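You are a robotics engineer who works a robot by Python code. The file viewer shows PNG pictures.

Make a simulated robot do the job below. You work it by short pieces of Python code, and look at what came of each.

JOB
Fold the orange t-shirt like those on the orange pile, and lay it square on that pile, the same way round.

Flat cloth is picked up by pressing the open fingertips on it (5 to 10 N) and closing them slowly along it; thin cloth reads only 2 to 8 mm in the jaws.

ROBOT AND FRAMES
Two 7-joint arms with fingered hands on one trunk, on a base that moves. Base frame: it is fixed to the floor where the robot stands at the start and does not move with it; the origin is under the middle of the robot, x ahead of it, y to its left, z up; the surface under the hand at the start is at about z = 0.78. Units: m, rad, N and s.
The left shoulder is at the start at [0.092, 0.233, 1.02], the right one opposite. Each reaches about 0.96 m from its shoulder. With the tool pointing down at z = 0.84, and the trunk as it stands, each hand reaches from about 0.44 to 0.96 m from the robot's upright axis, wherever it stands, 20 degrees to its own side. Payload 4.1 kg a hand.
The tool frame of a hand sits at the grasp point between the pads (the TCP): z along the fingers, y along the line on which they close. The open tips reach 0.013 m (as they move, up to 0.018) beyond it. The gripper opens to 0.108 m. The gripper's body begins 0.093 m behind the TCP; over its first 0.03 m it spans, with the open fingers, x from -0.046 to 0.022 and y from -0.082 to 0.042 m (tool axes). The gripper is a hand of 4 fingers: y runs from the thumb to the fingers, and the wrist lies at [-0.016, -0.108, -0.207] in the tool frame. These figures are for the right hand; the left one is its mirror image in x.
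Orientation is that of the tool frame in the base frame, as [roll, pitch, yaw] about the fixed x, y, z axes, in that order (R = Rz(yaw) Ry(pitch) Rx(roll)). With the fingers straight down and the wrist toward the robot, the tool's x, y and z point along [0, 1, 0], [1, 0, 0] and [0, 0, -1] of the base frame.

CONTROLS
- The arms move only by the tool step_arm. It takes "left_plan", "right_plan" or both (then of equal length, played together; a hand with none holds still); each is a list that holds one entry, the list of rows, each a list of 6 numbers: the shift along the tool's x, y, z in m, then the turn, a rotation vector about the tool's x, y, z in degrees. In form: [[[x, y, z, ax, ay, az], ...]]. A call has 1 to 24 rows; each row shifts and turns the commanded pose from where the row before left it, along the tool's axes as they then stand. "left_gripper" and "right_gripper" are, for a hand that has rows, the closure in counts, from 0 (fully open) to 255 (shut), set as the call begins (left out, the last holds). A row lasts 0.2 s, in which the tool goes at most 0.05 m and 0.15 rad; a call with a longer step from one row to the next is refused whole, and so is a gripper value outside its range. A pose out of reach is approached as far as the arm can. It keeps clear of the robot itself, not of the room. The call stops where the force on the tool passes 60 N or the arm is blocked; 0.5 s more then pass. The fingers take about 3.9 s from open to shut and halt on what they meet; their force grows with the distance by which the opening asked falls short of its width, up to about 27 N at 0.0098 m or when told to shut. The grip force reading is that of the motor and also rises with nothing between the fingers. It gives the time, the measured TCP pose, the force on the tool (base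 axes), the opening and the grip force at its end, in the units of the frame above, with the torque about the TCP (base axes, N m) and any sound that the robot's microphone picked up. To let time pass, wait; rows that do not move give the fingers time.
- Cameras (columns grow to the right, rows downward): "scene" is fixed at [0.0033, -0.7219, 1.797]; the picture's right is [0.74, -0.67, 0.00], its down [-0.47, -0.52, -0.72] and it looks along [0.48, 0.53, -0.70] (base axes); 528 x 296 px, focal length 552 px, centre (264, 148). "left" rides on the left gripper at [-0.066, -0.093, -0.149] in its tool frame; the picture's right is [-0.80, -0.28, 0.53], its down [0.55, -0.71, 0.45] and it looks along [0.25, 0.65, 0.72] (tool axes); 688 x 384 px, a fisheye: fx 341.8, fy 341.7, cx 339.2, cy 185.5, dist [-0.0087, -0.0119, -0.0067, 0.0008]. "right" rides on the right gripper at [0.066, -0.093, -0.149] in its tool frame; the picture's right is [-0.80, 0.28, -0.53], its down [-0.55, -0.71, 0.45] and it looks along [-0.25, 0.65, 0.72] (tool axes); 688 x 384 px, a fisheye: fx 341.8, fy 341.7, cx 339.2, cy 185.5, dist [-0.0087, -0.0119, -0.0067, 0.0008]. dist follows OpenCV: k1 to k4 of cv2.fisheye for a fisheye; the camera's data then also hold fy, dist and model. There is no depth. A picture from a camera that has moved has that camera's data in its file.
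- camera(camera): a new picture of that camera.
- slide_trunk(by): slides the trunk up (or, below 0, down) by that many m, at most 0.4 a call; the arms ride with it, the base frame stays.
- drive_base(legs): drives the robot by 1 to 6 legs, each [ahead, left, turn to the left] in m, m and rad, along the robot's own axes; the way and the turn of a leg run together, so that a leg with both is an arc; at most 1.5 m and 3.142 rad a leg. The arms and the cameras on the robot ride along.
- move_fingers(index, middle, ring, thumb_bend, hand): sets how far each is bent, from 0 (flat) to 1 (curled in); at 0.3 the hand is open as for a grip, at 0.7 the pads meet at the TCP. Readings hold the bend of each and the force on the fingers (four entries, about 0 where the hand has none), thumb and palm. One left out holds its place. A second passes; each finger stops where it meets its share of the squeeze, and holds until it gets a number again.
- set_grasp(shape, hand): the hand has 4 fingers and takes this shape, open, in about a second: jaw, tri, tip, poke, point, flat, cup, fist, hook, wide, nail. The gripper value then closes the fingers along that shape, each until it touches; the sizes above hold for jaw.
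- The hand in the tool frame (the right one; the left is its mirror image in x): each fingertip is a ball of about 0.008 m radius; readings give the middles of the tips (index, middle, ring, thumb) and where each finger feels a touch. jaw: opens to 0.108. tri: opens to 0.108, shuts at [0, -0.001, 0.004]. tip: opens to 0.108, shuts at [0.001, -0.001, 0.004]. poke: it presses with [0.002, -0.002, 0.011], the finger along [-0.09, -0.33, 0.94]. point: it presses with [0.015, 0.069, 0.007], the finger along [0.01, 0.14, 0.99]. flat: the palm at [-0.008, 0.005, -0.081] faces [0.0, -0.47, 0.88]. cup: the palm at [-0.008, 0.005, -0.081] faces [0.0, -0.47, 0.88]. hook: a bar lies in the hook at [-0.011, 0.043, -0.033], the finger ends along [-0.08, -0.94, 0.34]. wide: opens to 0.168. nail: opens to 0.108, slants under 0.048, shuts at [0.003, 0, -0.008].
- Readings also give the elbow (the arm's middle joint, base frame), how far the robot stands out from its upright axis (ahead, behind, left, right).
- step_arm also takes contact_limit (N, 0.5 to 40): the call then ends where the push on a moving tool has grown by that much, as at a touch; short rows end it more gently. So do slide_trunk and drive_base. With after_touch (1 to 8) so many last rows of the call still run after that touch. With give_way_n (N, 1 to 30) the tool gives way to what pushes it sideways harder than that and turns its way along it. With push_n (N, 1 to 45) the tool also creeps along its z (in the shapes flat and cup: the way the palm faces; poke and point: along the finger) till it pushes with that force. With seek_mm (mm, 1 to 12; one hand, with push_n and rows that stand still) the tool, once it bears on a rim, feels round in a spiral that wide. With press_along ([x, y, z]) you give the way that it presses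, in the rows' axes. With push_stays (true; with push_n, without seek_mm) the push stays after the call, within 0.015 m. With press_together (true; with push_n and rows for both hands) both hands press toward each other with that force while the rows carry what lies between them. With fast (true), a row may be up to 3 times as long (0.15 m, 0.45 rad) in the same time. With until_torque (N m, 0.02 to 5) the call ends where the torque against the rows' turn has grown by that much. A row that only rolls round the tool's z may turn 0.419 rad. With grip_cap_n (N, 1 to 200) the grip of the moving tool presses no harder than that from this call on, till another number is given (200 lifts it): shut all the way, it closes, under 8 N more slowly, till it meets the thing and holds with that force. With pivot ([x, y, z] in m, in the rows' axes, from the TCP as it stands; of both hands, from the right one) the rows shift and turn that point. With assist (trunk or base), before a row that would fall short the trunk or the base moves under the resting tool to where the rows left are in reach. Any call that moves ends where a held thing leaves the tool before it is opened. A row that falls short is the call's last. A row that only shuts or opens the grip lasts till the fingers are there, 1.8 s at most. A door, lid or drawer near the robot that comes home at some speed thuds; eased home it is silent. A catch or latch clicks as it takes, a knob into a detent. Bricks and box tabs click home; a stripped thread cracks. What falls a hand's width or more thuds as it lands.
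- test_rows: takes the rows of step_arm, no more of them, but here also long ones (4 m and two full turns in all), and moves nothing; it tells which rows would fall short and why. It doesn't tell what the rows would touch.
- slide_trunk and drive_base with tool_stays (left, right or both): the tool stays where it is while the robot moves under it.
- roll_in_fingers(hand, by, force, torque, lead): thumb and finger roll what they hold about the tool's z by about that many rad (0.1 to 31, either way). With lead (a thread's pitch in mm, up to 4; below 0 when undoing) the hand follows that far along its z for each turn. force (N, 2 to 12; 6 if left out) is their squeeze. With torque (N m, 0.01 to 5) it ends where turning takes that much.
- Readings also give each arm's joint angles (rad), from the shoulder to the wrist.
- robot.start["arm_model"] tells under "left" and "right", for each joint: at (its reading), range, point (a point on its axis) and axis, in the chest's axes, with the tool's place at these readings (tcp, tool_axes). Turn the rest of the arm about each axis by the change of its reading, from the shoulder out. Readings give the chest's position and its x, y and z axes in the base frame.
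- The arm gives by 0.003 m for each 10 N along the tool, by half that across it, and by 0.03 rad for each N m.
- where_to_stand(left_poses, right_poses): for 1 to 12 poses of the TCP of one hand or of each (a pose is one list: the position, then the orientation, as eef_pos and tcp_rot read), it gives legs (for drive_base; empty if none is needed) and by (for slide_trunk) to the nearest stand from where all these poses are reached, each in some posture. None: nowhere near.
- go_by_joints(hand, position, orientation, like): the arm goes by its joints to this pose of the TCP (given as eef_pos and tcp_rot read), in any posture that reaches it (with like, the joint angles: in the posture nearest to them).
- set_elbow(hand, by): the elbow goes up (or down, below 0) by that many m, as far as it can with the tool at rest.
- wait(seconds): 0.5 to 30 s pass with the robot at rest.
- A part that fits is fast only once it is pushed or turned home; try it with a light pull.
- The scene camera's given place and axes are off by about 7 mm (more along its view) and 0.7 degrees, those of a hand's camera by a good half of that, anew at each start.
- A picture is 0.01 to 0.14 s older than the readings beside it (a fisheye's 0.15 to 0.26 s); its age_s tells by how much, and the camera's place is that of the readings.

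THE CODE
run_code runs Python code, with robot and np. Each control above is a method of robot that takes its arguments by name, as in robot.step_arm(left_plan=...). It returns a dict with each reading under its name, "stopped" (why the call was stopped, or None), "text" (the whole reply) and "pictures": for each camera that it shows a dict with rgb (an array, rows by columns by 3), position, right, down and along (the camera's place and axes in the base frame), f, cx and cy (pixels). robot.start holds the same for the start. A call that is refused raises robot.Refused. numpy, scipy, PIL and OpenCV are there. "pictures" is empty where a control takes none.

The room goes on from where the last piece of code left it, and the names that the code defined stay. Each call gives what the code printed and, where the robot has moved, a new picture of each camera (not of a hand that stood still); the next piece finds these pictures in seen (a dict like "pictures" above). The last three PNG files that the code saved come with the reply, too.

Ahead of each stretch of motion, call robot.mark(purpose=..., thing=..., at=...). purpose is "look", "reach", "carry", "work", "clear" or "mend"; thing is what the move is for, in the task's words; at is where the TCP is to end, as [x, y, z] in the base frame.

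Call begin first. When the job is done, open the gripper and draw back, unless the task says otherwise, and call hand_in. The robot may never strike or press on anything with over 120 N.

Request:
begin()

```text
The code runs in /workdir/runs/start0.
time_s: 0.0
left_eef_pos: [0.6709, 0.0689, 1.0114]
left_tcp_rot: [-3.142, 0.0, 1.571]
left_wrist_force: [0.0, 0.0, 0.0]
left_torque: [0.0, 0.0, 0.0]
left_opening: 0.1078
left_gripper_force: 0.1
left_shape: jaw
left_bend: [0.3, 0.3, 0.3, 0.3]
left_finger forces: [0.1, 0.0, 0.1, 0.1, 0.0, 0.0]
left_fingertips: [[-0.0094, 0.0614, 0.0043], [0.0106, 0.0618, 0.0036], [0.028, 0.0619, 0.0002], [0.0076, -0.0613, 0.0016]]
left_joint angles: [1.609, 0.819, -1.018, 1.873, 1.194, -1.681, 1.326]
left_elbow: [0.437, 0.383, 1.097]
right_eef_pos: [0.5051, -0.4482, 1.1004]
right_tcp_rot: [-3.14, -0.002, 1.571]
right_wrist_force: [0.0, 0.0, 0.0]
right_torque: [0.0, 0.0, 0.0]
right_opening: 0.1079
right_gripper_force: 0.1
right_shape: jaw
right_bend: [0.3, 0.3, 0.3, 0.3]
right_finger forces: [0.0, 0.0, 0.0, 0.1, 0.0, 0.1]
right_fingertips: [[0.0087, 0.0615, 0.0046], [-0.0101, 0.0619, 0.0034], [-0.0274, 0.0616, -0.0004], [-0.007, -0.0613, 0.0022]]
right_joint angles: [0.276, 2.135, 0.201, 1.997, 1.943, -1.185, 0.593]
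right_elbow: [0.077, -0.558, 1.213]
trunk travel left (down, up): [-0.505, 0.435]
robot x, y, heading: [0.0015, -0.0011, -0.004]
stands out: [0.75, 0.29, 0.45, 0.64]
chest position: [0.0035, -0.0013, 0.9979]
chest axes: [[1.0, 0.0001, -0.0035], [-0.0001, 1.0, 0.0013], [0.0035, -0.0013, 1.0]]
at 0 s; pictures: scene, right, left
```

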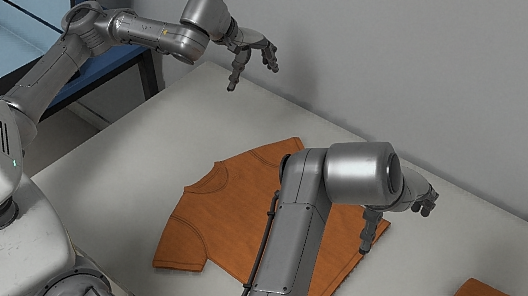

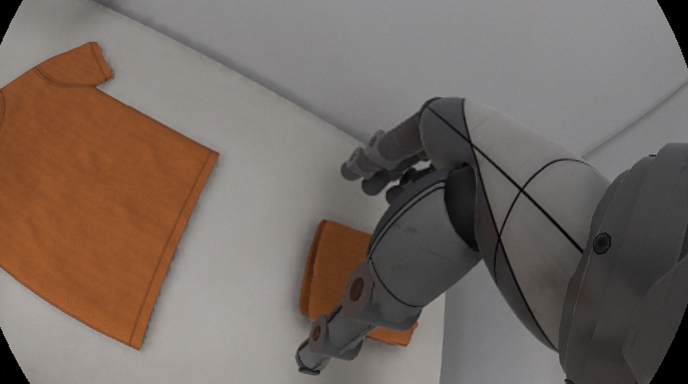

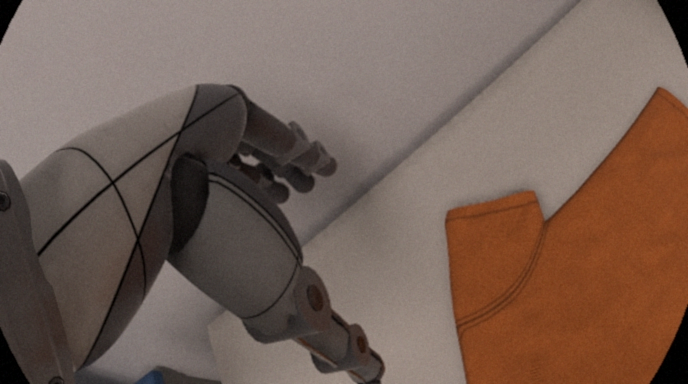

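```python
import cv2, json
from PIL import Image
print(robot.start.keys())
P=robot.start['pictures']
for k,v in P.items():
    print(k,{a:(b if a!='rgb' else b.shape) for a,b in v.items()})
print(robot.start['arm_model'])
def proj(p,X):
    X=np.asarray(X,float); d=X-np.array(p['position'])
    x=d@np.array(p['right']); y=d@np.array(p['down']); z=d@np.array(p['along'])
    if p.get('dist') is not None and len(p.get('dist')) and p.get('model','')!='pinhole' and p['rgb'].shape[1]==688:
        r=np.hypot(x,y); th=np.arctan2(r,z); k=p['dist']
        td=th*(1+k[0]*th**2+k[1]*th**4+k[2]*th**6+k[3]*th**8)
        s=td/np.maximum(r,1e-9)
        u=p['f']*x*s+p['cx']; v=p.get('fy',p['f'])*y*s+p['cy']
        bad=th>1.25
    else:
        u=p['f']*x/z+p['cx']; v=p['f']*y/z+p['cy']; bad=z<=0
    u=np.where(bad,-1e4,u)
    return np.stack([u,v],-1)
def ray(p,u,v):
    if p['rgb'].shape[1]==688:
        a=(u-p['cx'])/p['f']; b=(v-p['cy'])/p.get('fy',p['f']); td=np.hypot(a,b); k=p['dist']; th=td
        for i in range(20):
            th=td/(1+k[0]*th**2+k[1]*th**4+k[2]*th**6+k[3]*th**8)
        s=np.sin(th)/max(td,1e-9); d=np.array([a*s,b*s,np.cos(th)])
    else:
        d=np.array([(u-p['cx'])/p['f'],(v-p['cy'])/p['f'],1.])
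    D=d[0]*np.array(p['right'])+d[1]*np.array(p['down'])+d[2]*np.array(p['along'])
    return D/np.linalg.norm(D)
def bp(p,u,v,z=0.78):
    D=ray(p,u,v); o=np.array(p['position']); return o+D*(z-o[2])/D[2]
def top(p,z=0.78,xr=(0.2,1.1),yr=(-1.0,0.5),res=0.001,grid=0.1):
    xs=np.arange(xr[1],xr[0],-res); ys=np.arange(yr[1],yr[0],-res)
    Y,X=np.meshgrid(ys,xs); W=np.stack([X,Y,np.full_like(X,z)],-1)
    uv=proj(p,W).astype(np.float32)
    im=cv2.remap(np.ascontiguousarray(p['rgb']),uv[...,0],uv[...,1],cv2.INTER_CUBIC)
    if grid:
        ov=im.copy()
        for x in np.arange(np.ceil(xr[0]/grid)*grid,xr[1],grid):
            r=int(round((xr[1]-x)/res)); cv2.line(ov,(0,r),(im.shape[1],r),(0,255,255),1); cv2.putText(im,'%.2f'%x,(2,r-2),0,0.45,(255,255,0),1)
        for y in np.arange(np.ceil(yr[0]/grid)*grid,yr[1],grid):
            c=int(round((yr[1]-y)/res)); cv2.line(ov,(c,0),(c,im.shape[0]),(0,255,255),1); cv2.putText(im,'%.2f'%y,(c+2,12),0,0.45,(255,255,0),1)
        im=cv2.addWeighted(im,0.75,ov,0.25,0)
    return im
def save(im,n): Image.fromarray(im).save(n)
for k in P: save(top(P[k]),'top_%s.png'%k)
```

```text
dict_keys(['stopped', 'text', 'time_s', 'left_eef_pos', 'left_tcp_rot', 'left_wrist_force', 'left_torque', 'left_opening', 'left_gripper_force', 'left_shape', 'left_bend', 'left_finger forces', 'left_fingertips', 'left_joint angles', 'left_elbow', 'right_eef_pos', 'right_tcp_rot', 'right_wrist_force', 'right_torque', 'right_opening', 'right_gripper_force', 'right_shape', 'right_bend', 'right_finger forces', 'right_fingertips', 'right_joint angles', 'right_elbow', 'trunk travel left (down, up)', 'robot x, y, heading', 'stands out', 'chest position', 'chest axes', 'pictures', 'arm_model'])
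scene {'position': array([ 0.0033, -0.7219,  1.797 ]), 'right': array([ 0.7428, -0.6695,  0.    ]), 'down': array([-0.4669, -0.5179, -0.7168]), 'along': array([ 0.4799,  0.5324, -0.6973]), 'f': 552.3, 'cx': 264.0, 'cy': 148.0, 'age_s': 0.022, 'rgb': (296, 528, 3)}
right {'position': array([ 0.4117, -0.3821,  1.2484]), 'right': array([ 0.2837, -0.7977,  0.5321]), 'down': array([-0.7058, -0.5493, -0.4474]), 'along': array([ 0.6492, -0.2486, -0.7189]), 'f': 341.8, 'cx': 339.2, 'cy': 185.5, 'fy': 341.7, 'dist': array([-0.0087, -0.0119, -0.0067,  0.0008]), 'model': 'fisheye', 'age_s': 0.183, 'rgb': (384, 688, 3)}
left {'position': array([0.5777, 0.0024, 1.1602]), 'right': array([-0.2825, -0.7983, -0.5319]), 'down': array([-0.7065,  0.5482, -0.4476]), 'along': array([ 0.6489,  0.2493, -0.7188]), 'f': 341.8, 'cx': 339.2, 'cy': 185.5, 'fy': 341.7, 'dist': array([-0.0087, -0.0119, -0.0067,  0.0008]), 'model': 'fisheye', 'age_s': 0.206, 'rgb': (384, 688, 3)}
{'left': {'at': [1.6085, 0.81908, -1.01683, 1.87221, 1.19346, -1.6804, 1.3268], 'range': [[-1.15192, 2.96706], [-0.40143, 2.56563], [-2.56563, 2.56563], [0.03491, 2.51327], [-2.86234, 2.86234], [-2.00713, 2.00713], [-3.00197, 3.00197]], 'point': [[0.0665, 0.1669, 0.0003], [0.0882, 0.2339, 0.0219], [0.1878, 0.2872, 0.0426], [0.4328, 0.3844, 0.1004], [0.4759, 0.2885, 0.1335], [0.5543, 0.088, 0.2245], [0.5877, 0.0879, 0.1808]], 'axis': [[0.001, -0.9557, -0.2943], [-0.0411, -0.2941, 0.9549], [-0.867, -0.4645, -0.1803], [0.2961, -0.1893, -0.9362], [-0.1253, 0.964, -0.2346], [-0.7711, -0.2434, -0.5883], [-0.6068, 0.0011, 0.7949]], 'slides': [False, False, False, False, False, False, False], 'tcp': [0.6638, 0.0714, 0.0182], 'tool_axes': [[-0.0008, 1.0, -0.002], [1.0, 0.0008, 0.0062], [0.0063, -0.002, -1.0]]}, 'right': {'at': [0.27646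, 2.13506, 0.20124, 1.99648, 1.9422, -1.18438, 0.59271], 'range': [[-1.15192, 2.96706], [-0.40143, 2.56563], [-2.56563, 2.56563], [0.03491, 2.51327], [-2.86234, 2.86234], [-2.00713, 2.00713], [-3.00197, 3.00197]], 'point': [[0.0665, -0.1644, 0.0007], [0.0725, -0.2377, 0.0016], [0.0641, -0.335, 0.0621], [0.0725, -0.5563, 0.2164], [0.1706, -0.5235, 0.2544], [0.388, -0.4613, 0.3138], [0.4214, -0.4614, 0.27]], 'axis': [[-0.001, -0.955, 0.2967], [-0.9611, -0.081, -0.264], [-0.0731, -0.8472, 0.5262], [-0.4531, 0.4982, 0.7392], [0.8394, 0.5178, 0.1656], [0.4442, -0.8289, 0.34], [0.6065, -0.0011, -0.7951]], 'slides': [False, False, False, False, False, False, False], 'tcp': [0.4974, -0.4454, 0.1074], 'tool_axes': [[-0.0002, 1.0, -0.0014], [1.0, 0.0002, 0.0059], [0.0059, -0.0014, -1.0]]}}
at 0 s; pictures: top_scene.png, top_right.png, top_left.png
```

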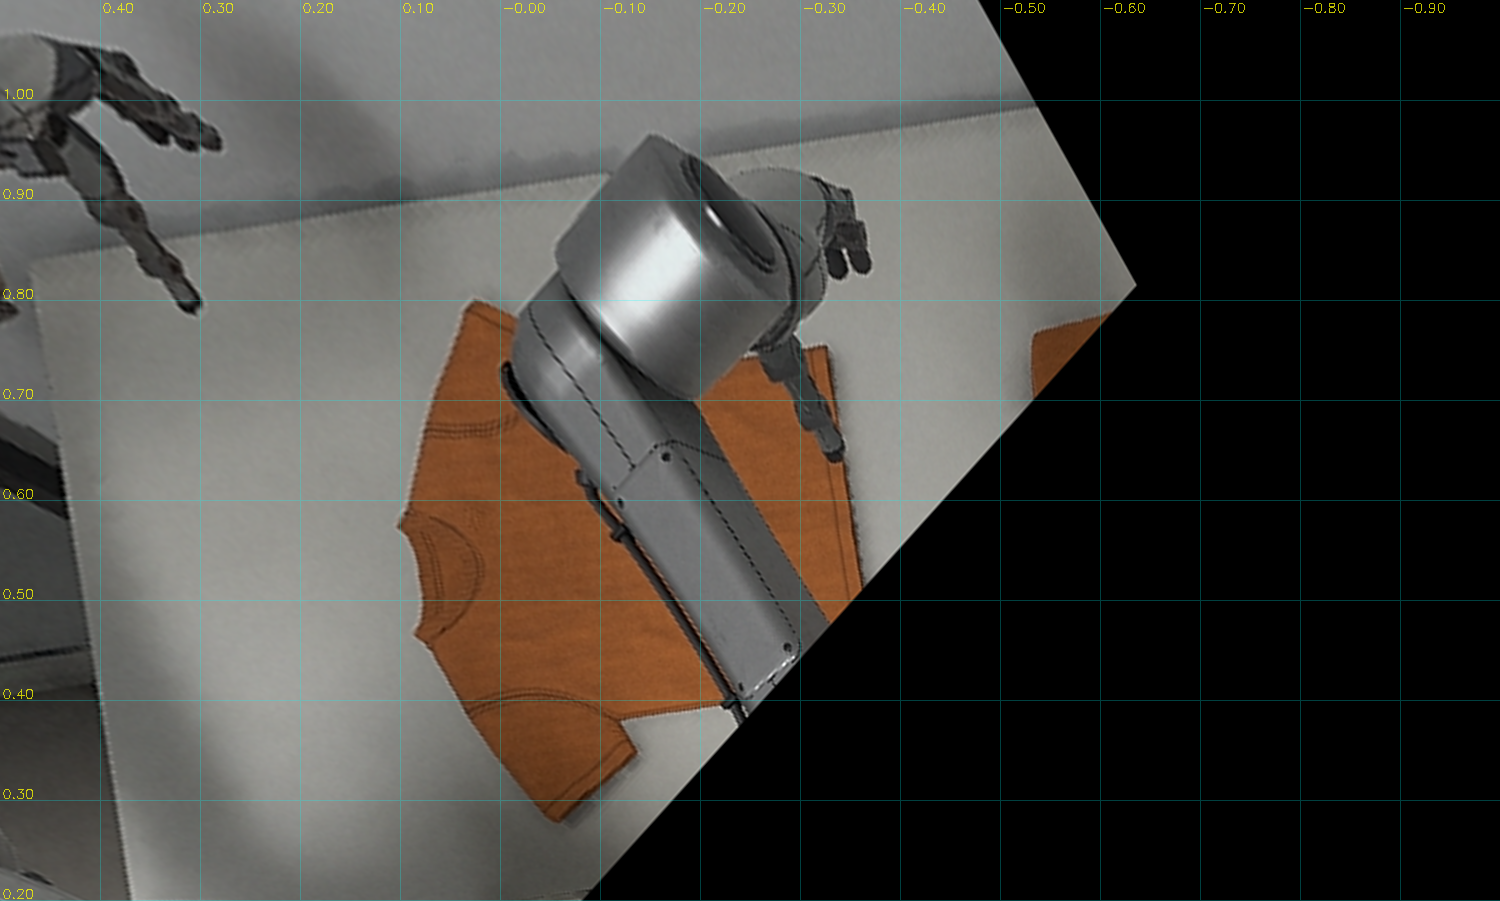

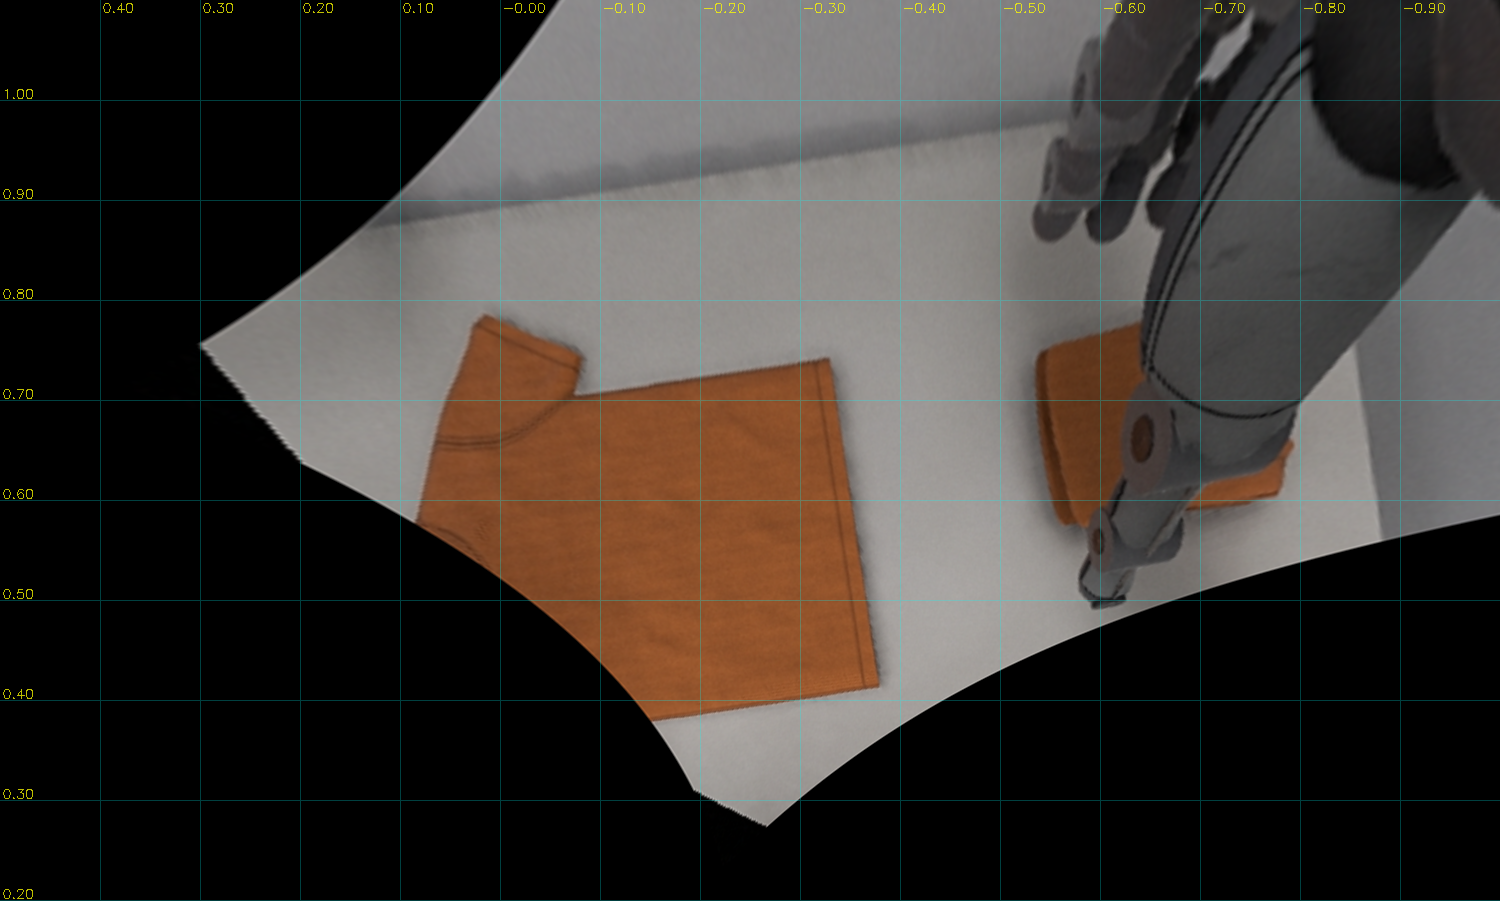

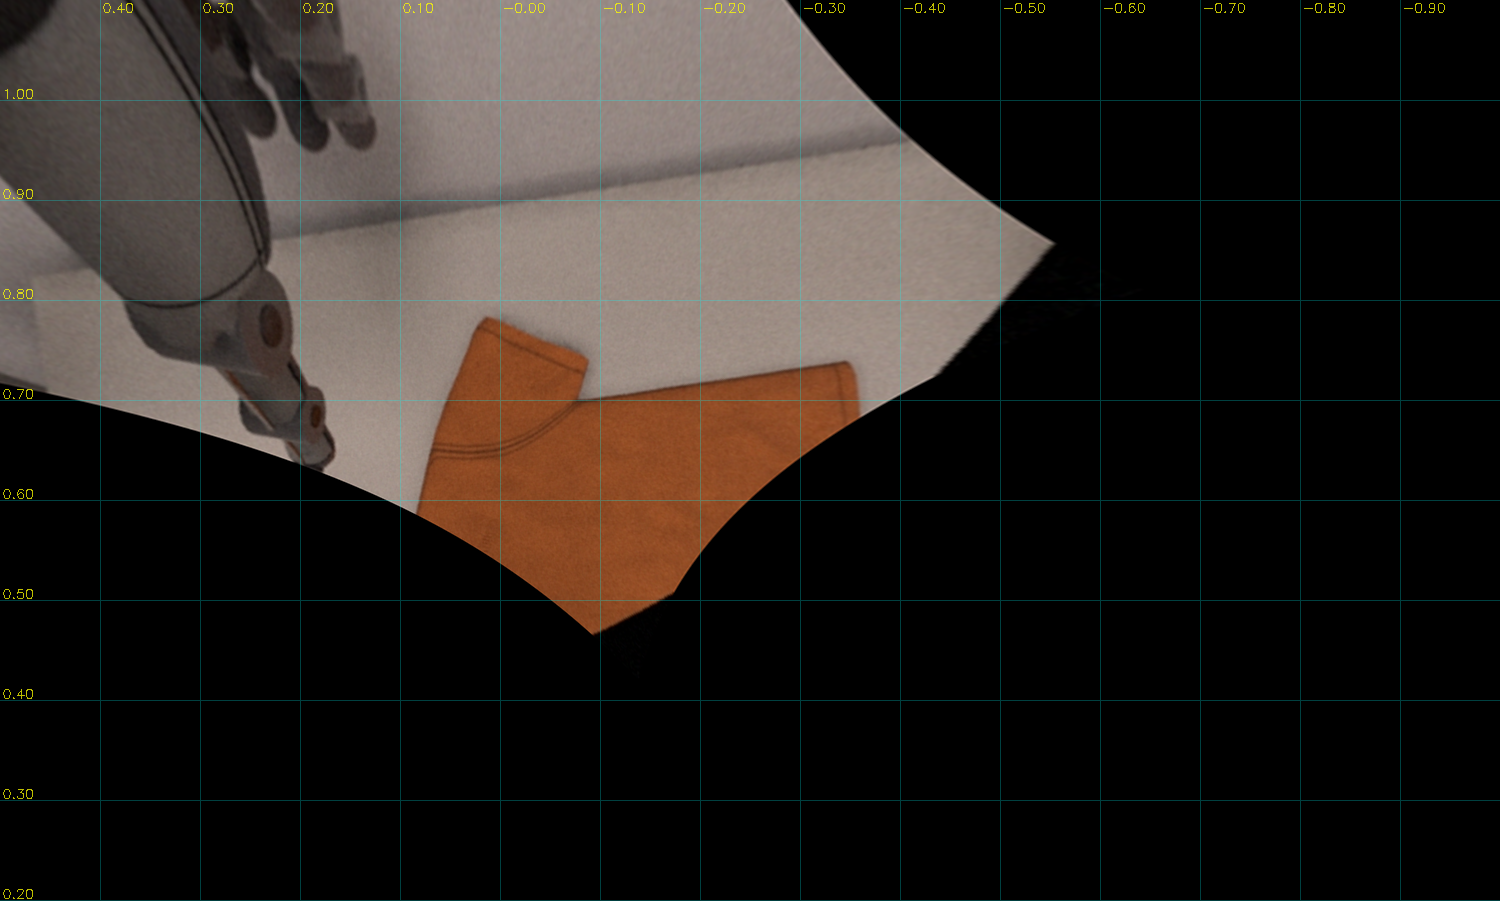

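```python
def crop(p,box,s=4):
    a=p['rgb'][box[1]:box[3],box[0]:box[2]]
    return cv2.resize(a,None,fx=s,fy=s,interpolation=cv2.INTER_CUBIC)
def stack(cam,n=8):
    ps=[robot.camera(camera=cam)['pictures'][cam] for i in range(n)]
    p=dict(ps[-1]); p['rgb']=np.clip(np.mean([q['rgb'].astype(float) for q in ps],0)+0.5,0,255).astype(np.uint8); return p
S0=stack('scene'); R0=stack('right'); L0=stack('left')
save(crop(S0,(140,120,400,296),5),'a.png')
save(crop(R0,(280,200,460,370),6),'b.png')
save(crop(R0,(0,20,260,370),3),'c.png')
```

```text
at 0 s; pictures: a.png, b.png, c.png
```

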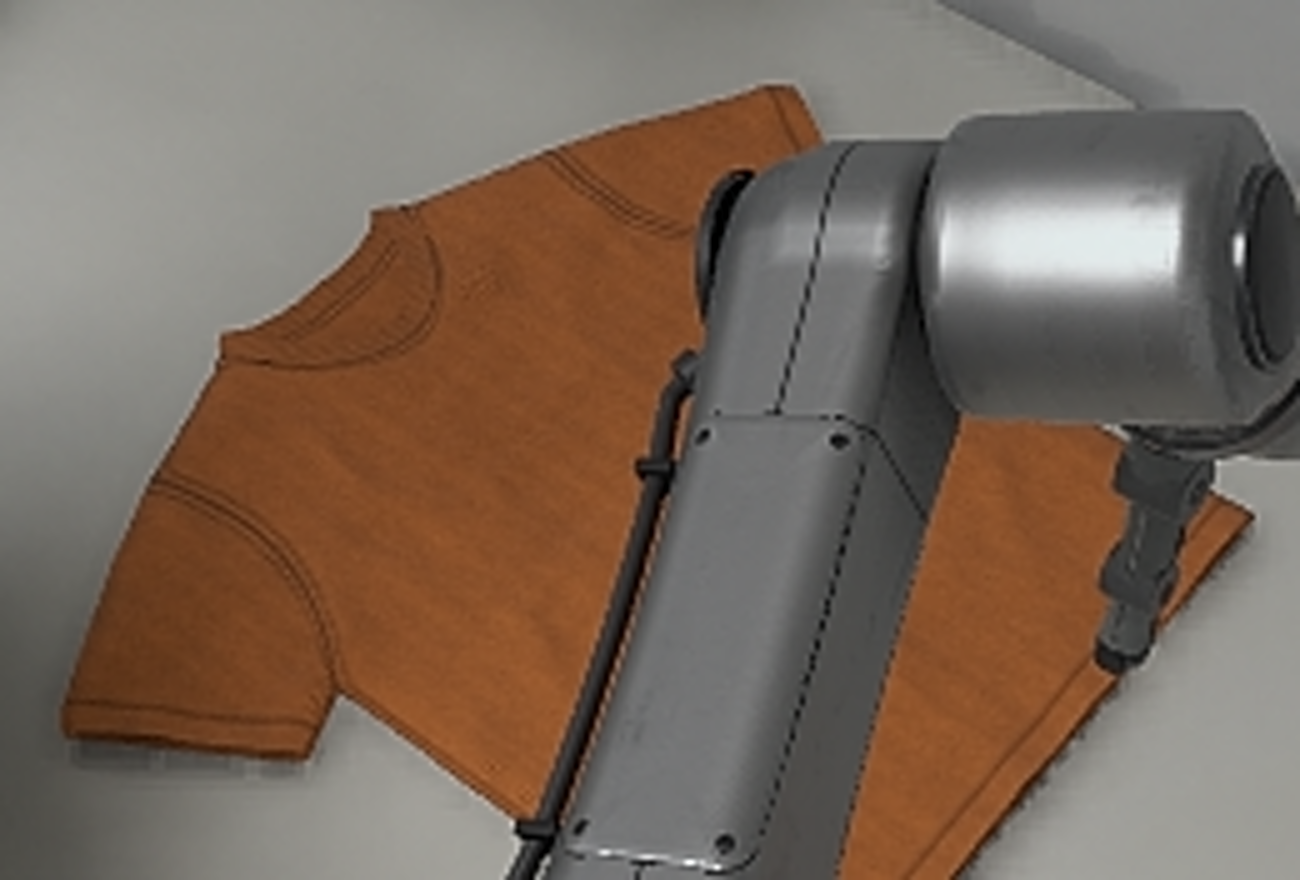

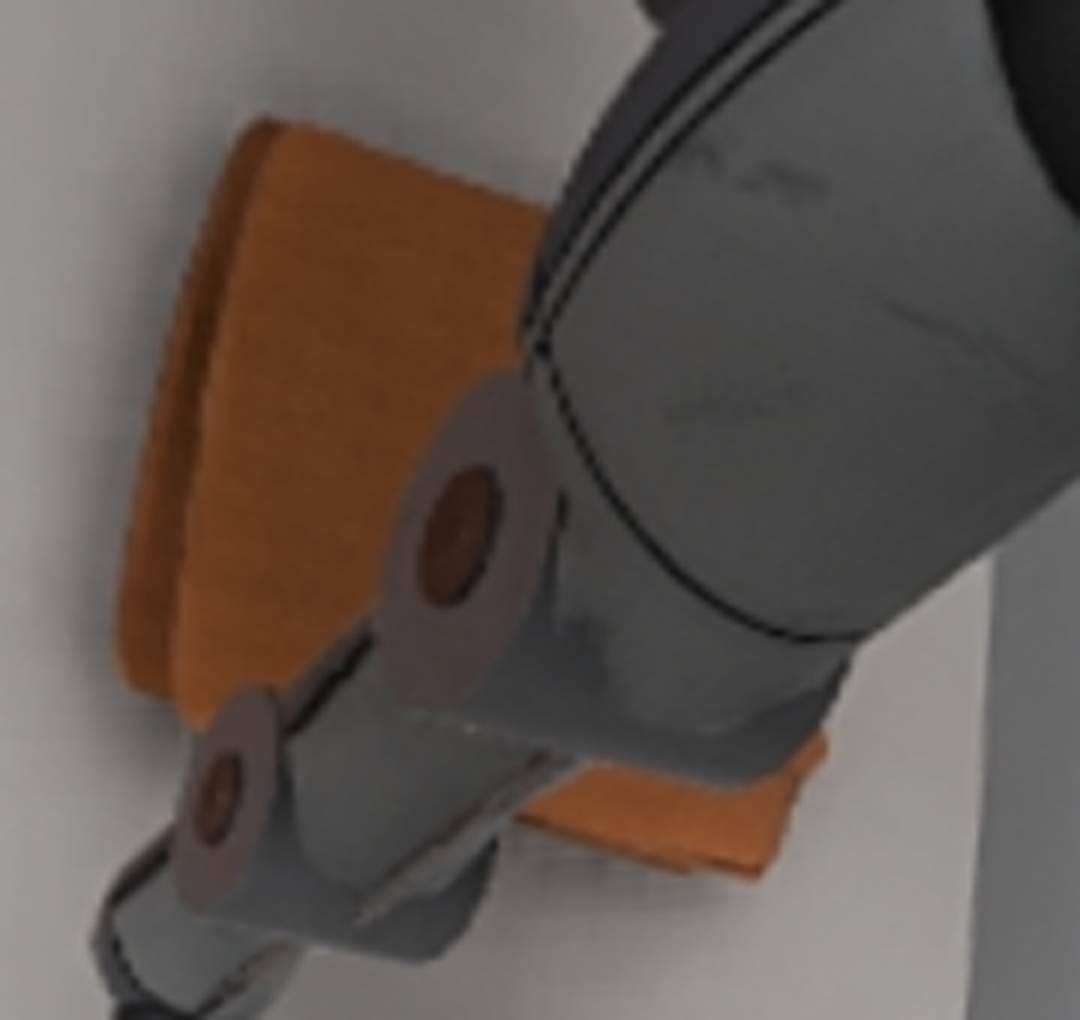

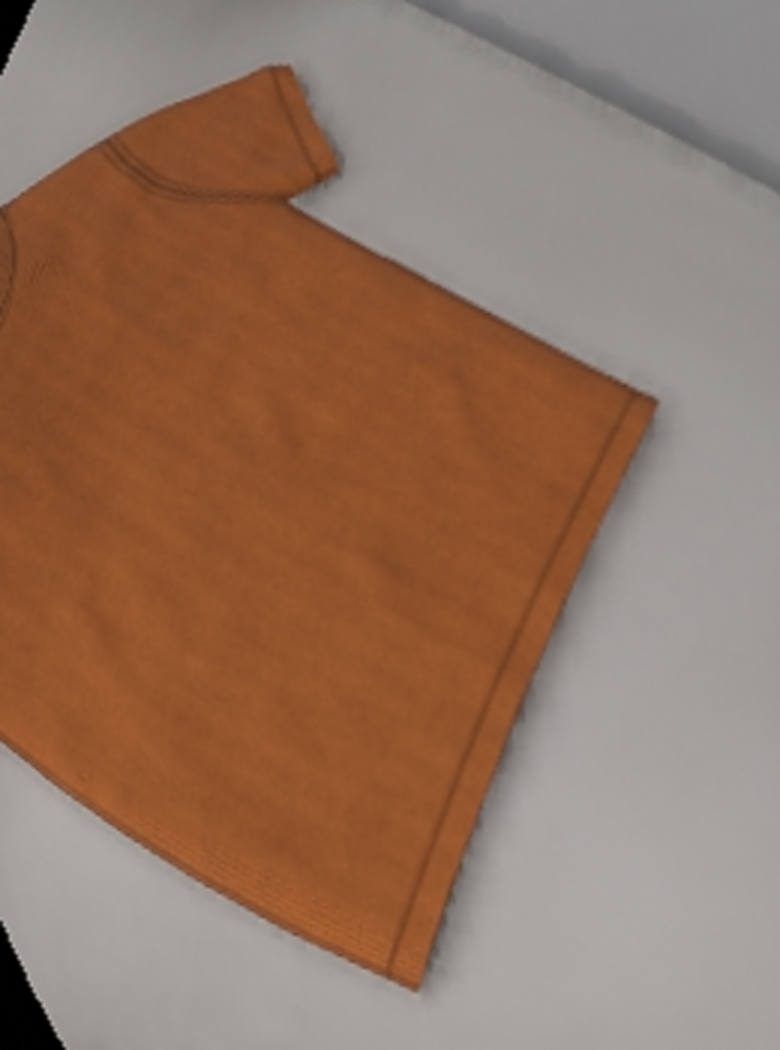

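```python
from scipy.spatial.transform import Rotation as Rot, Slerp
R_DOWN=np.array([[0,1,0],[1,0,0],[0,0,-1.]]).T
def Rz(d): return Rot.from_euler('z',d,degrees=True).as_matrix()
def Rax(ax,d): ax=np.array(ax,float); return Rot.from_rotvec(ax/np.linalg.norm(ax)*np.radians(d)).as_matrix()
def Rd(yaw=0): return Rz(yaw)@R_DOWN
last=dict(robot.start)
def pose(h,r=None):
    r=r or last
    return np.array(r[h+'_eef_pos'],float), Rot.from_euler('xyz',r[h+'_tcp_rot']).as_matrix()
def rpy(R): return Rot.from_matrix(R).as_euler('xyz').tolist()
def rows_from(p0,R0,poses):
    rows=[]
    for p,R in poses:
        d=R0.T@(np.array(p)-p0); rv=Rot.from_matrix(R0.T@R).as_rotvec(degrees=True)
        rows.append([float(x) for x in (*d,*rv)]); p0,R0=np.array(p,float),R
    return rows
def line(p0,R0,p1,R1,n,ease=True):
    s=Slerp([0,1],Rot.from_matrix([R0,R1])); out=[]
    for i in range(1,n+1):
        t=i/n
        if ease: t=0.5*t+0.5*(3*t*t-2*t**3)
        out.append((np.array(p0)+(np.array(p1)-np.array(p0))*t,s(min(t,1)).as_matrix()))
    return out
def campose(h,p,R,like):
    m=1 if h=='right' else -1
    p0,R0=pose(h,robot.start); c=robot.start['pictures'][h]; q=dict(like)
    T=R@R0.T
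    q['position']=np.array(p)+T@(np.array(c['position'])-p0)
    for k in ('right','down','along'): q[k]=T@np.array(c[k])
    return q
def show(r,hs=('left','right')):
    print('t',r['time_s'],'stopped',r['stopped'])
    for h in hs:
        print(h,r[h+'_eef_pos'],np.round(np.degrees(r[h+'_tcp_rot']),1),'F',r[h+'_wrist_force'],'open',r[h+'_opening'],'gf',r[h+'_gripper_force'],'ff',r[h+'_finger forces'],'q',r[h+'_joint angles'],'elb',r[h+'_elbow'])
pile=np.array([[0.58,-0.56,0.81],[0.75,-0.53,0.81],[0.79,-0.75,0.81],[0.61,-0.78,0.81]])
for p,yaw in [((0.60,-0.76,1.0),0),((0.57,-0.70,1.0),-25),((0.60,-0.72,0.98),-20),((0.62,-0.74,0.96),-15)]:
    q=campose('right',p,Rd(yaw),R0)
    print(p,yaw,np.round(q['position'],3),np.round(proj(q,pile)).tolist())
    p0,Rr=pose('right')
    print(robot.test_rows(right_plan=[rows_from(p0,Rr,line(p0,Rr,p,Rd(yaw),10))])['text'])
```

```text
(0.6, -0.76, 1.0) 0 [ 0.506 -0.694  1.148] [[69.0, 212.0], [143.0, 96.0], [297.0, 172.0], [260.0, 307.0]]
right hand would fall short: row 10 (row 10: joint 1 at its end (1 is at the shoulder); short by 0.009 m and 0.0 rad; another posture of the arm reaches the last pose; with assist the robot looks for a place from which the rows are in reach)
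right fingertips at the last pose, as now bent (base frame): [[0.66, -0.75, 0.998], [0.661, -0.769, 0.998], [0.661, -0.787, 1.002], [0.538, -0.766, 1.0]]
(0.57, -0.7, 1.0) -25 [ 0.513 -0.6    1.148] [[103.0, 277.0], [112.0, 125.0], [282.0, 141.0], [307.0, 276.0]]
every row is in reach
right fingertips at the last pose, as now bent (base frame): [[0.627, -0.717, 0.998], [0.62, -0.734, 0.998], [0.613, -0.751, 1.002], [0.51, -0.68, 1.0]]
(0.6, -0.72, 0.98) -20 [ 0.535 -0.626  1.128] [[78.0, 284.0], [103.0, 123.0], [286.0, 153.0], [301.0, 302.0]]
every row is in reach
right fingertips at the last pose, as now bent (base frame): [[0.659, -0.732, 0.978], [0.654, -0.75, 0.978], [0.647, -0.767, 0.982], [0.539, -0.705, 0.98]]
(0.62, -0.74, 0.96) -15 [ 0.547 -0.652  1.108] [[51.0, 276.0], [96.0, 111.0], [287.0, 157.0], [290.0, 319.0]]
every row is in reach
right fingertips at the last pose, as now bent (base frame): [[0.68, -0.746, 0.958], [0.676, -0.765, 0.958], [0.671, -0.782, 0.962], [0.558, -0.73, 0.96]]
at 0 s; pictures: scene
```

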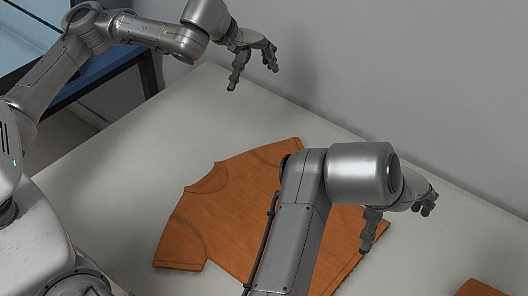

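```python
p0,Rr=pose('right')
tgt=(0.60,-0.73,0.98)
robot.mark(purpose='look',thing='orange pile',at=list(tgt))
last=robot.step_arm(right_plan=[rows_from(p0,Rr,line(p0,Rr,tgt,Rd(-22),10))])
show(last)
R1=stack('right'); S1=stack('scene')
save(crop(R1,(30,70,370,350),4),'a.png')
save(top(R1,z=0.81,xr=(0.5,0.9),yr=(-0.9,-0.45),res=0.0004,grid=0.05),'b.png')
save(top(S1,z=0.78,xr=(0.2,0.95),yr=(-0.7,0.2),res=0.0007,grid=0.05),'c.png')
```

```text
t 3.3 stopped None
left [0.6708, 0.0689, 1.0118] [-1.799e+02 -1.000e-01  9.000e+01] F [1.0, 0.7, 0.6] open 0.1078 gf 0.1 ff [0.1, 0.0, 0.0, 0.0, 0.1, 0.0] q [1.609, 0.82, -1.016, 1.873, 1.196, -1.682, 1.326] elb [0.436, 0.3831, 1.098]
right [0.5986, -0.7295, 0.9821] [179.9   0.   68.2] F [0.2, -0.5, -1.2] open 0.1079 gf 0.0 ff [0.0, 0.0, 0.0, 0.1, 0.0, 0.0] q [-0.738, 2.271, 0.454, 1.192, 2.14, -0.812, 0.206] elb [0.185, -0.54, 1.202]
at 3 s; pictures: scene, right, a.png, b.png, c.png
```

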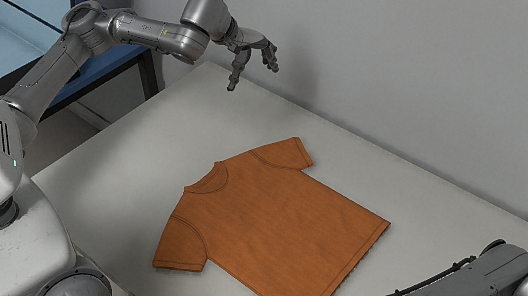

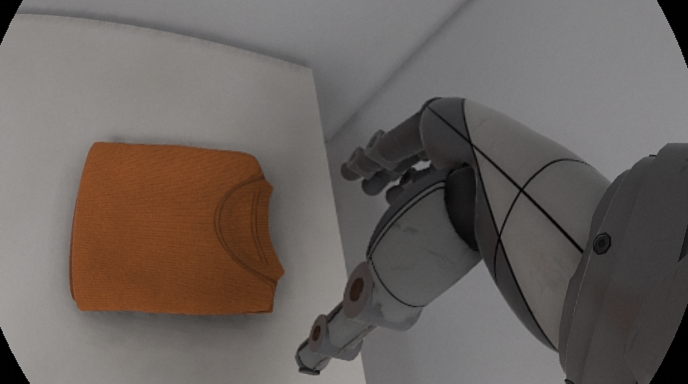

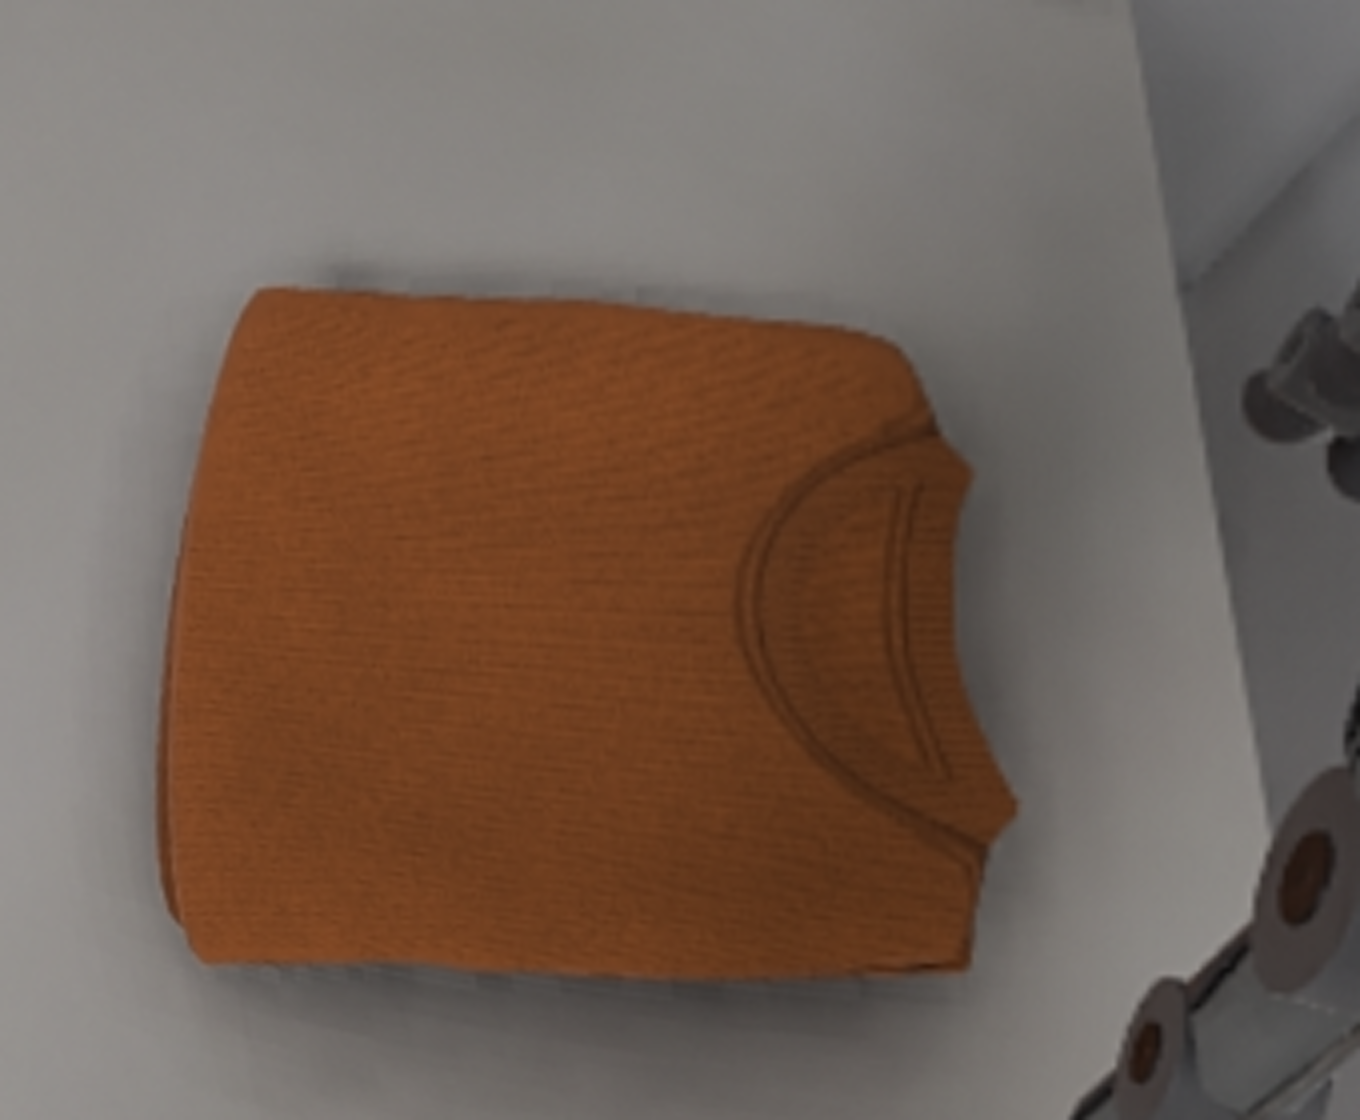

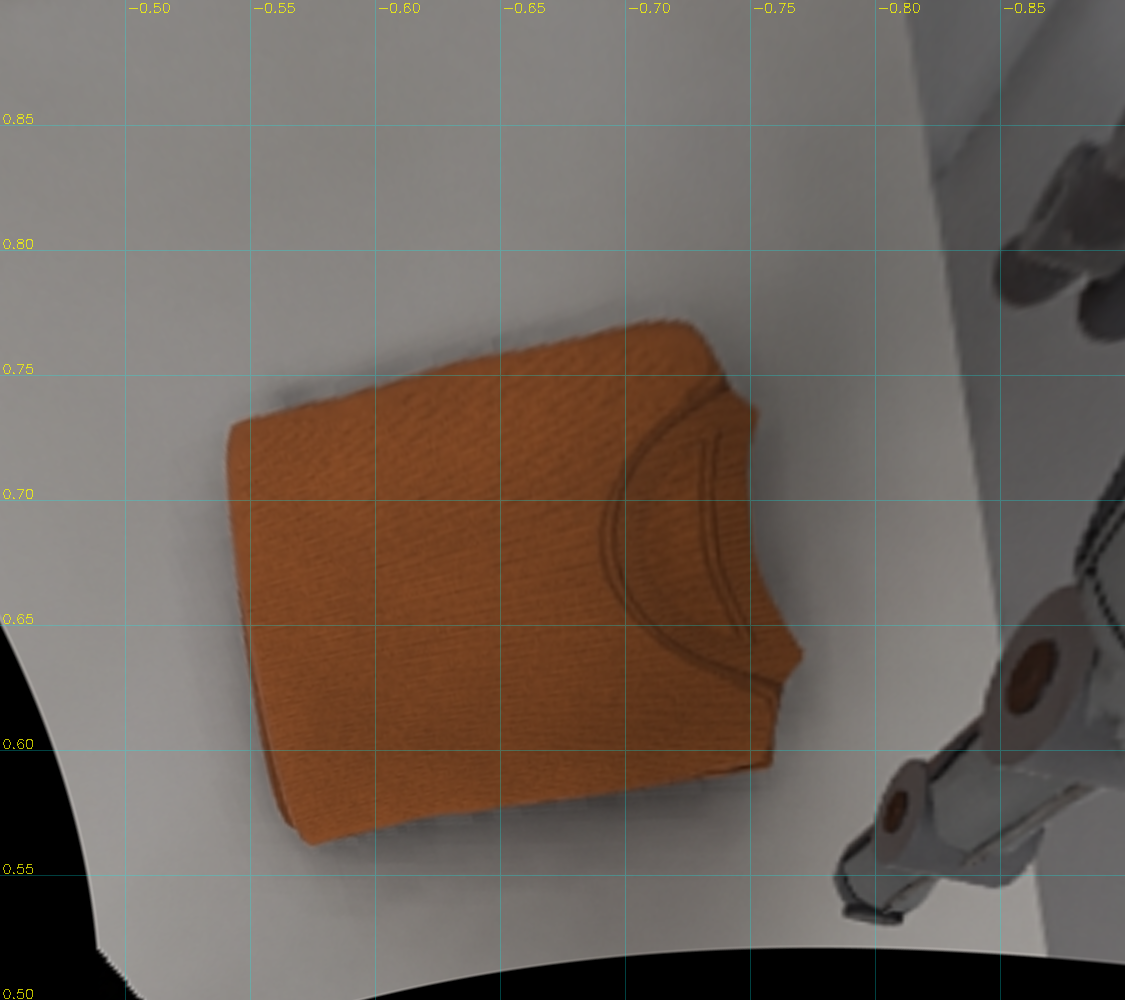

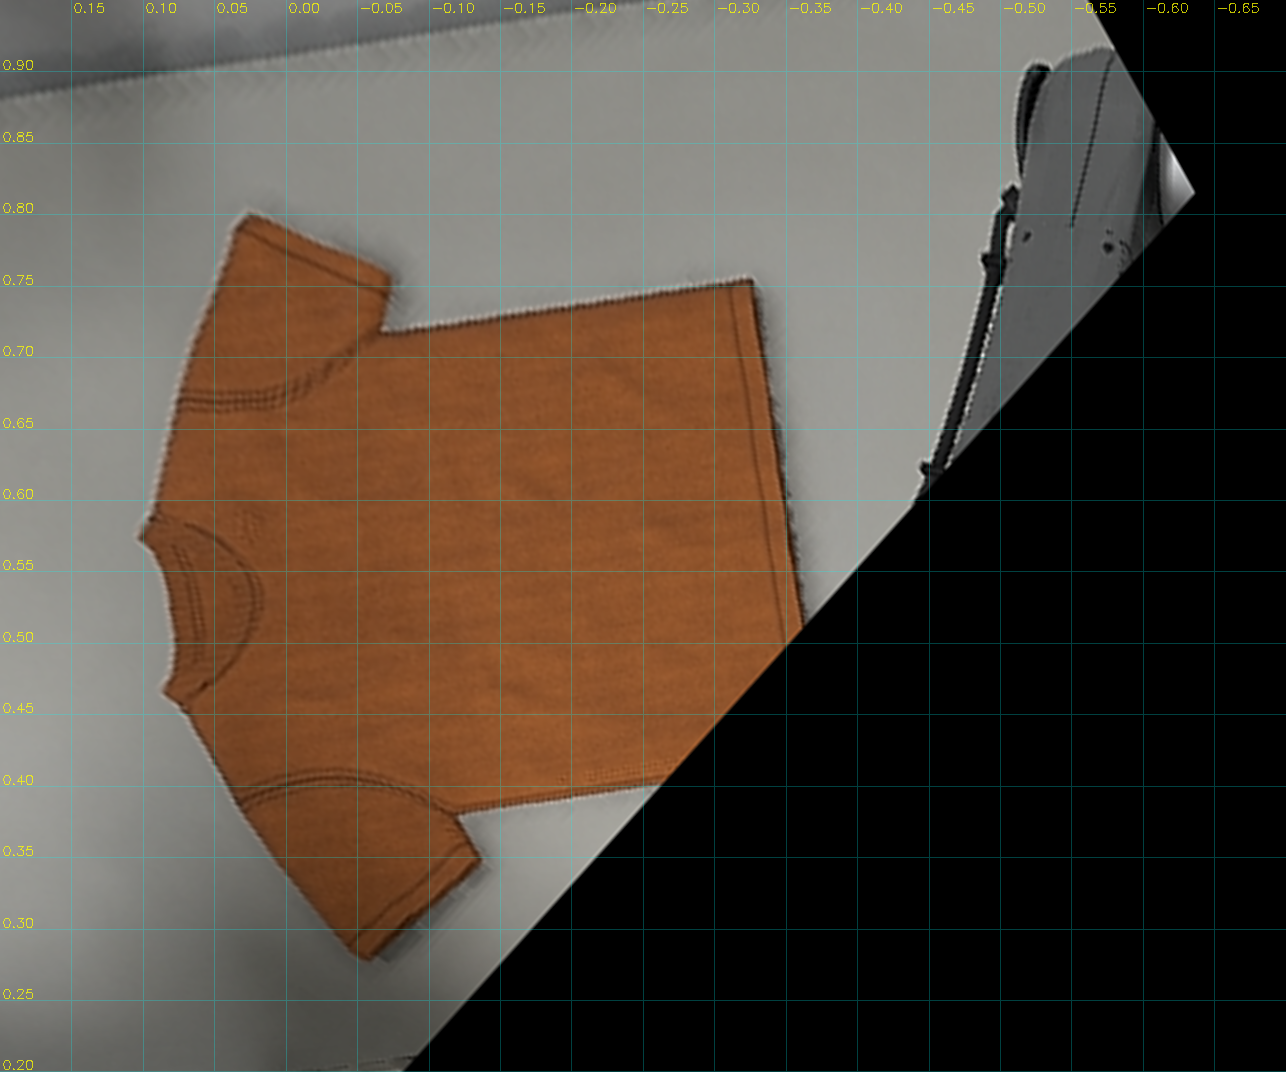

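```python
np.set_printoptions(suppress=True,precision=4,linewidth=160)
def orange(rgb):
    a=rgb.astype(float); s=a.sum(2)+1
    return (a[...,0]-a[...,2])/s
def outline(p,z,xr,yr,res=0.0005,thr=0.2):
    im=top(p,z=z,xr=xr,yr=yr,res=res,grid=0)
    m=((orange(im)>thr)&(im.sum(2)>60)).astype(np.uint8)
    cs,_=cv2.findContours(m,cv2.RETR_EXTERNAL,cv2.CHAIN_APPROX_NONE)
    c=max(cs,key=cv2.contourArea)
    def w(c): c=c.reshape(-1,2); return np.stack([xr[1]-c[:,1]*res,yr[1]-c[:,0]*res],1)
    return w(c),w(cv2.approxPolyDP(c,0.004/res,True))
for n,p in (('S1',S1),('R0',R0),('L0',L0)):
    c,a=outline(p,0.785,(0.2,0.9),(-0.45,0.2)); print(n,np.round(a,4).tolist())
# fingertips projected into the pictures
def tips(h,r):
    p,R=pose(h,r); return p+np.array(r[h+'_fingertips'])@R.T
def mark(p,pts,box,s=6,rad=0.008):
    im=crop(p,box,s).copy()
    for X in pts:
        u,v=proj(p,X); rr=rad/np.linalg.norm(X-p['position'])*p['f']*s
        cv2.circle(im,(int((u-box[0]+0.5)*s),int((v-box[1]+0.5)*s)),int(rr),(0,255,0),1)
    return im
a=mark(S0,np.vstack([tips('left',robot.start),tips('right',robot.start)]),(200,20,460,270),5); save(a,'a.png')
save(np.hstack([mark(R0,tips('right',robot.start),(280,130,430,384),4),mark(L0,tips('left',robot.start),(250,130,400,384),4)]),'b.png')
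```

```text
S1 [[0.75, -0.3275], [0.7135, -0.0745], [0.716, -0.069], [0.749, -0.0765], [0.757, -0.0705], [0.794, 0.0155], [0.786, 0.0305], [0.675, 0.069], [0.5885, 0.087], [0.571, 0.0975], [0.56, 0.087], [0.528, 0.0765], [0.4915, 0.0725], [0.463, 0.0805], [0.4455, 0.0625], [0.344, 0.0015], [0.2785, -0.0545], [0.2805, -0.067], [0.3435, -0.1375], [0.3785, -0.1235], [0.399, -0.2655], [0.51, -0.3655]]
R0 [[0.7725, 0.019], [0.6835, 0.053], [0.5735, 0.079], [0.478, -0.0585], [0.4275, -0.112], [0.379, -0.1525], [0.415, -0.378], [0.737, -0.3275], [0.7005, -0.0835], [0.7045, -0.076], [0.742, -0.0805], [0.779, 0.0055]]
L0 [[0.5855, 0.083], [0.5345, -0.0045], [0.467, -0.0925], [0.507, -0.1695], [0.556, -0.204], [0.602, -0.2475], [0.6815, -0.356], [0.7235, -0.35], [0.736, -0.3365], [0.6985, -0.078], [0.741, -0.0835], [0.78, 0.014], [0.7645, 0.0265], [0.672, 0.0625]]
at 3 s; pictures: a.png, b.png
```

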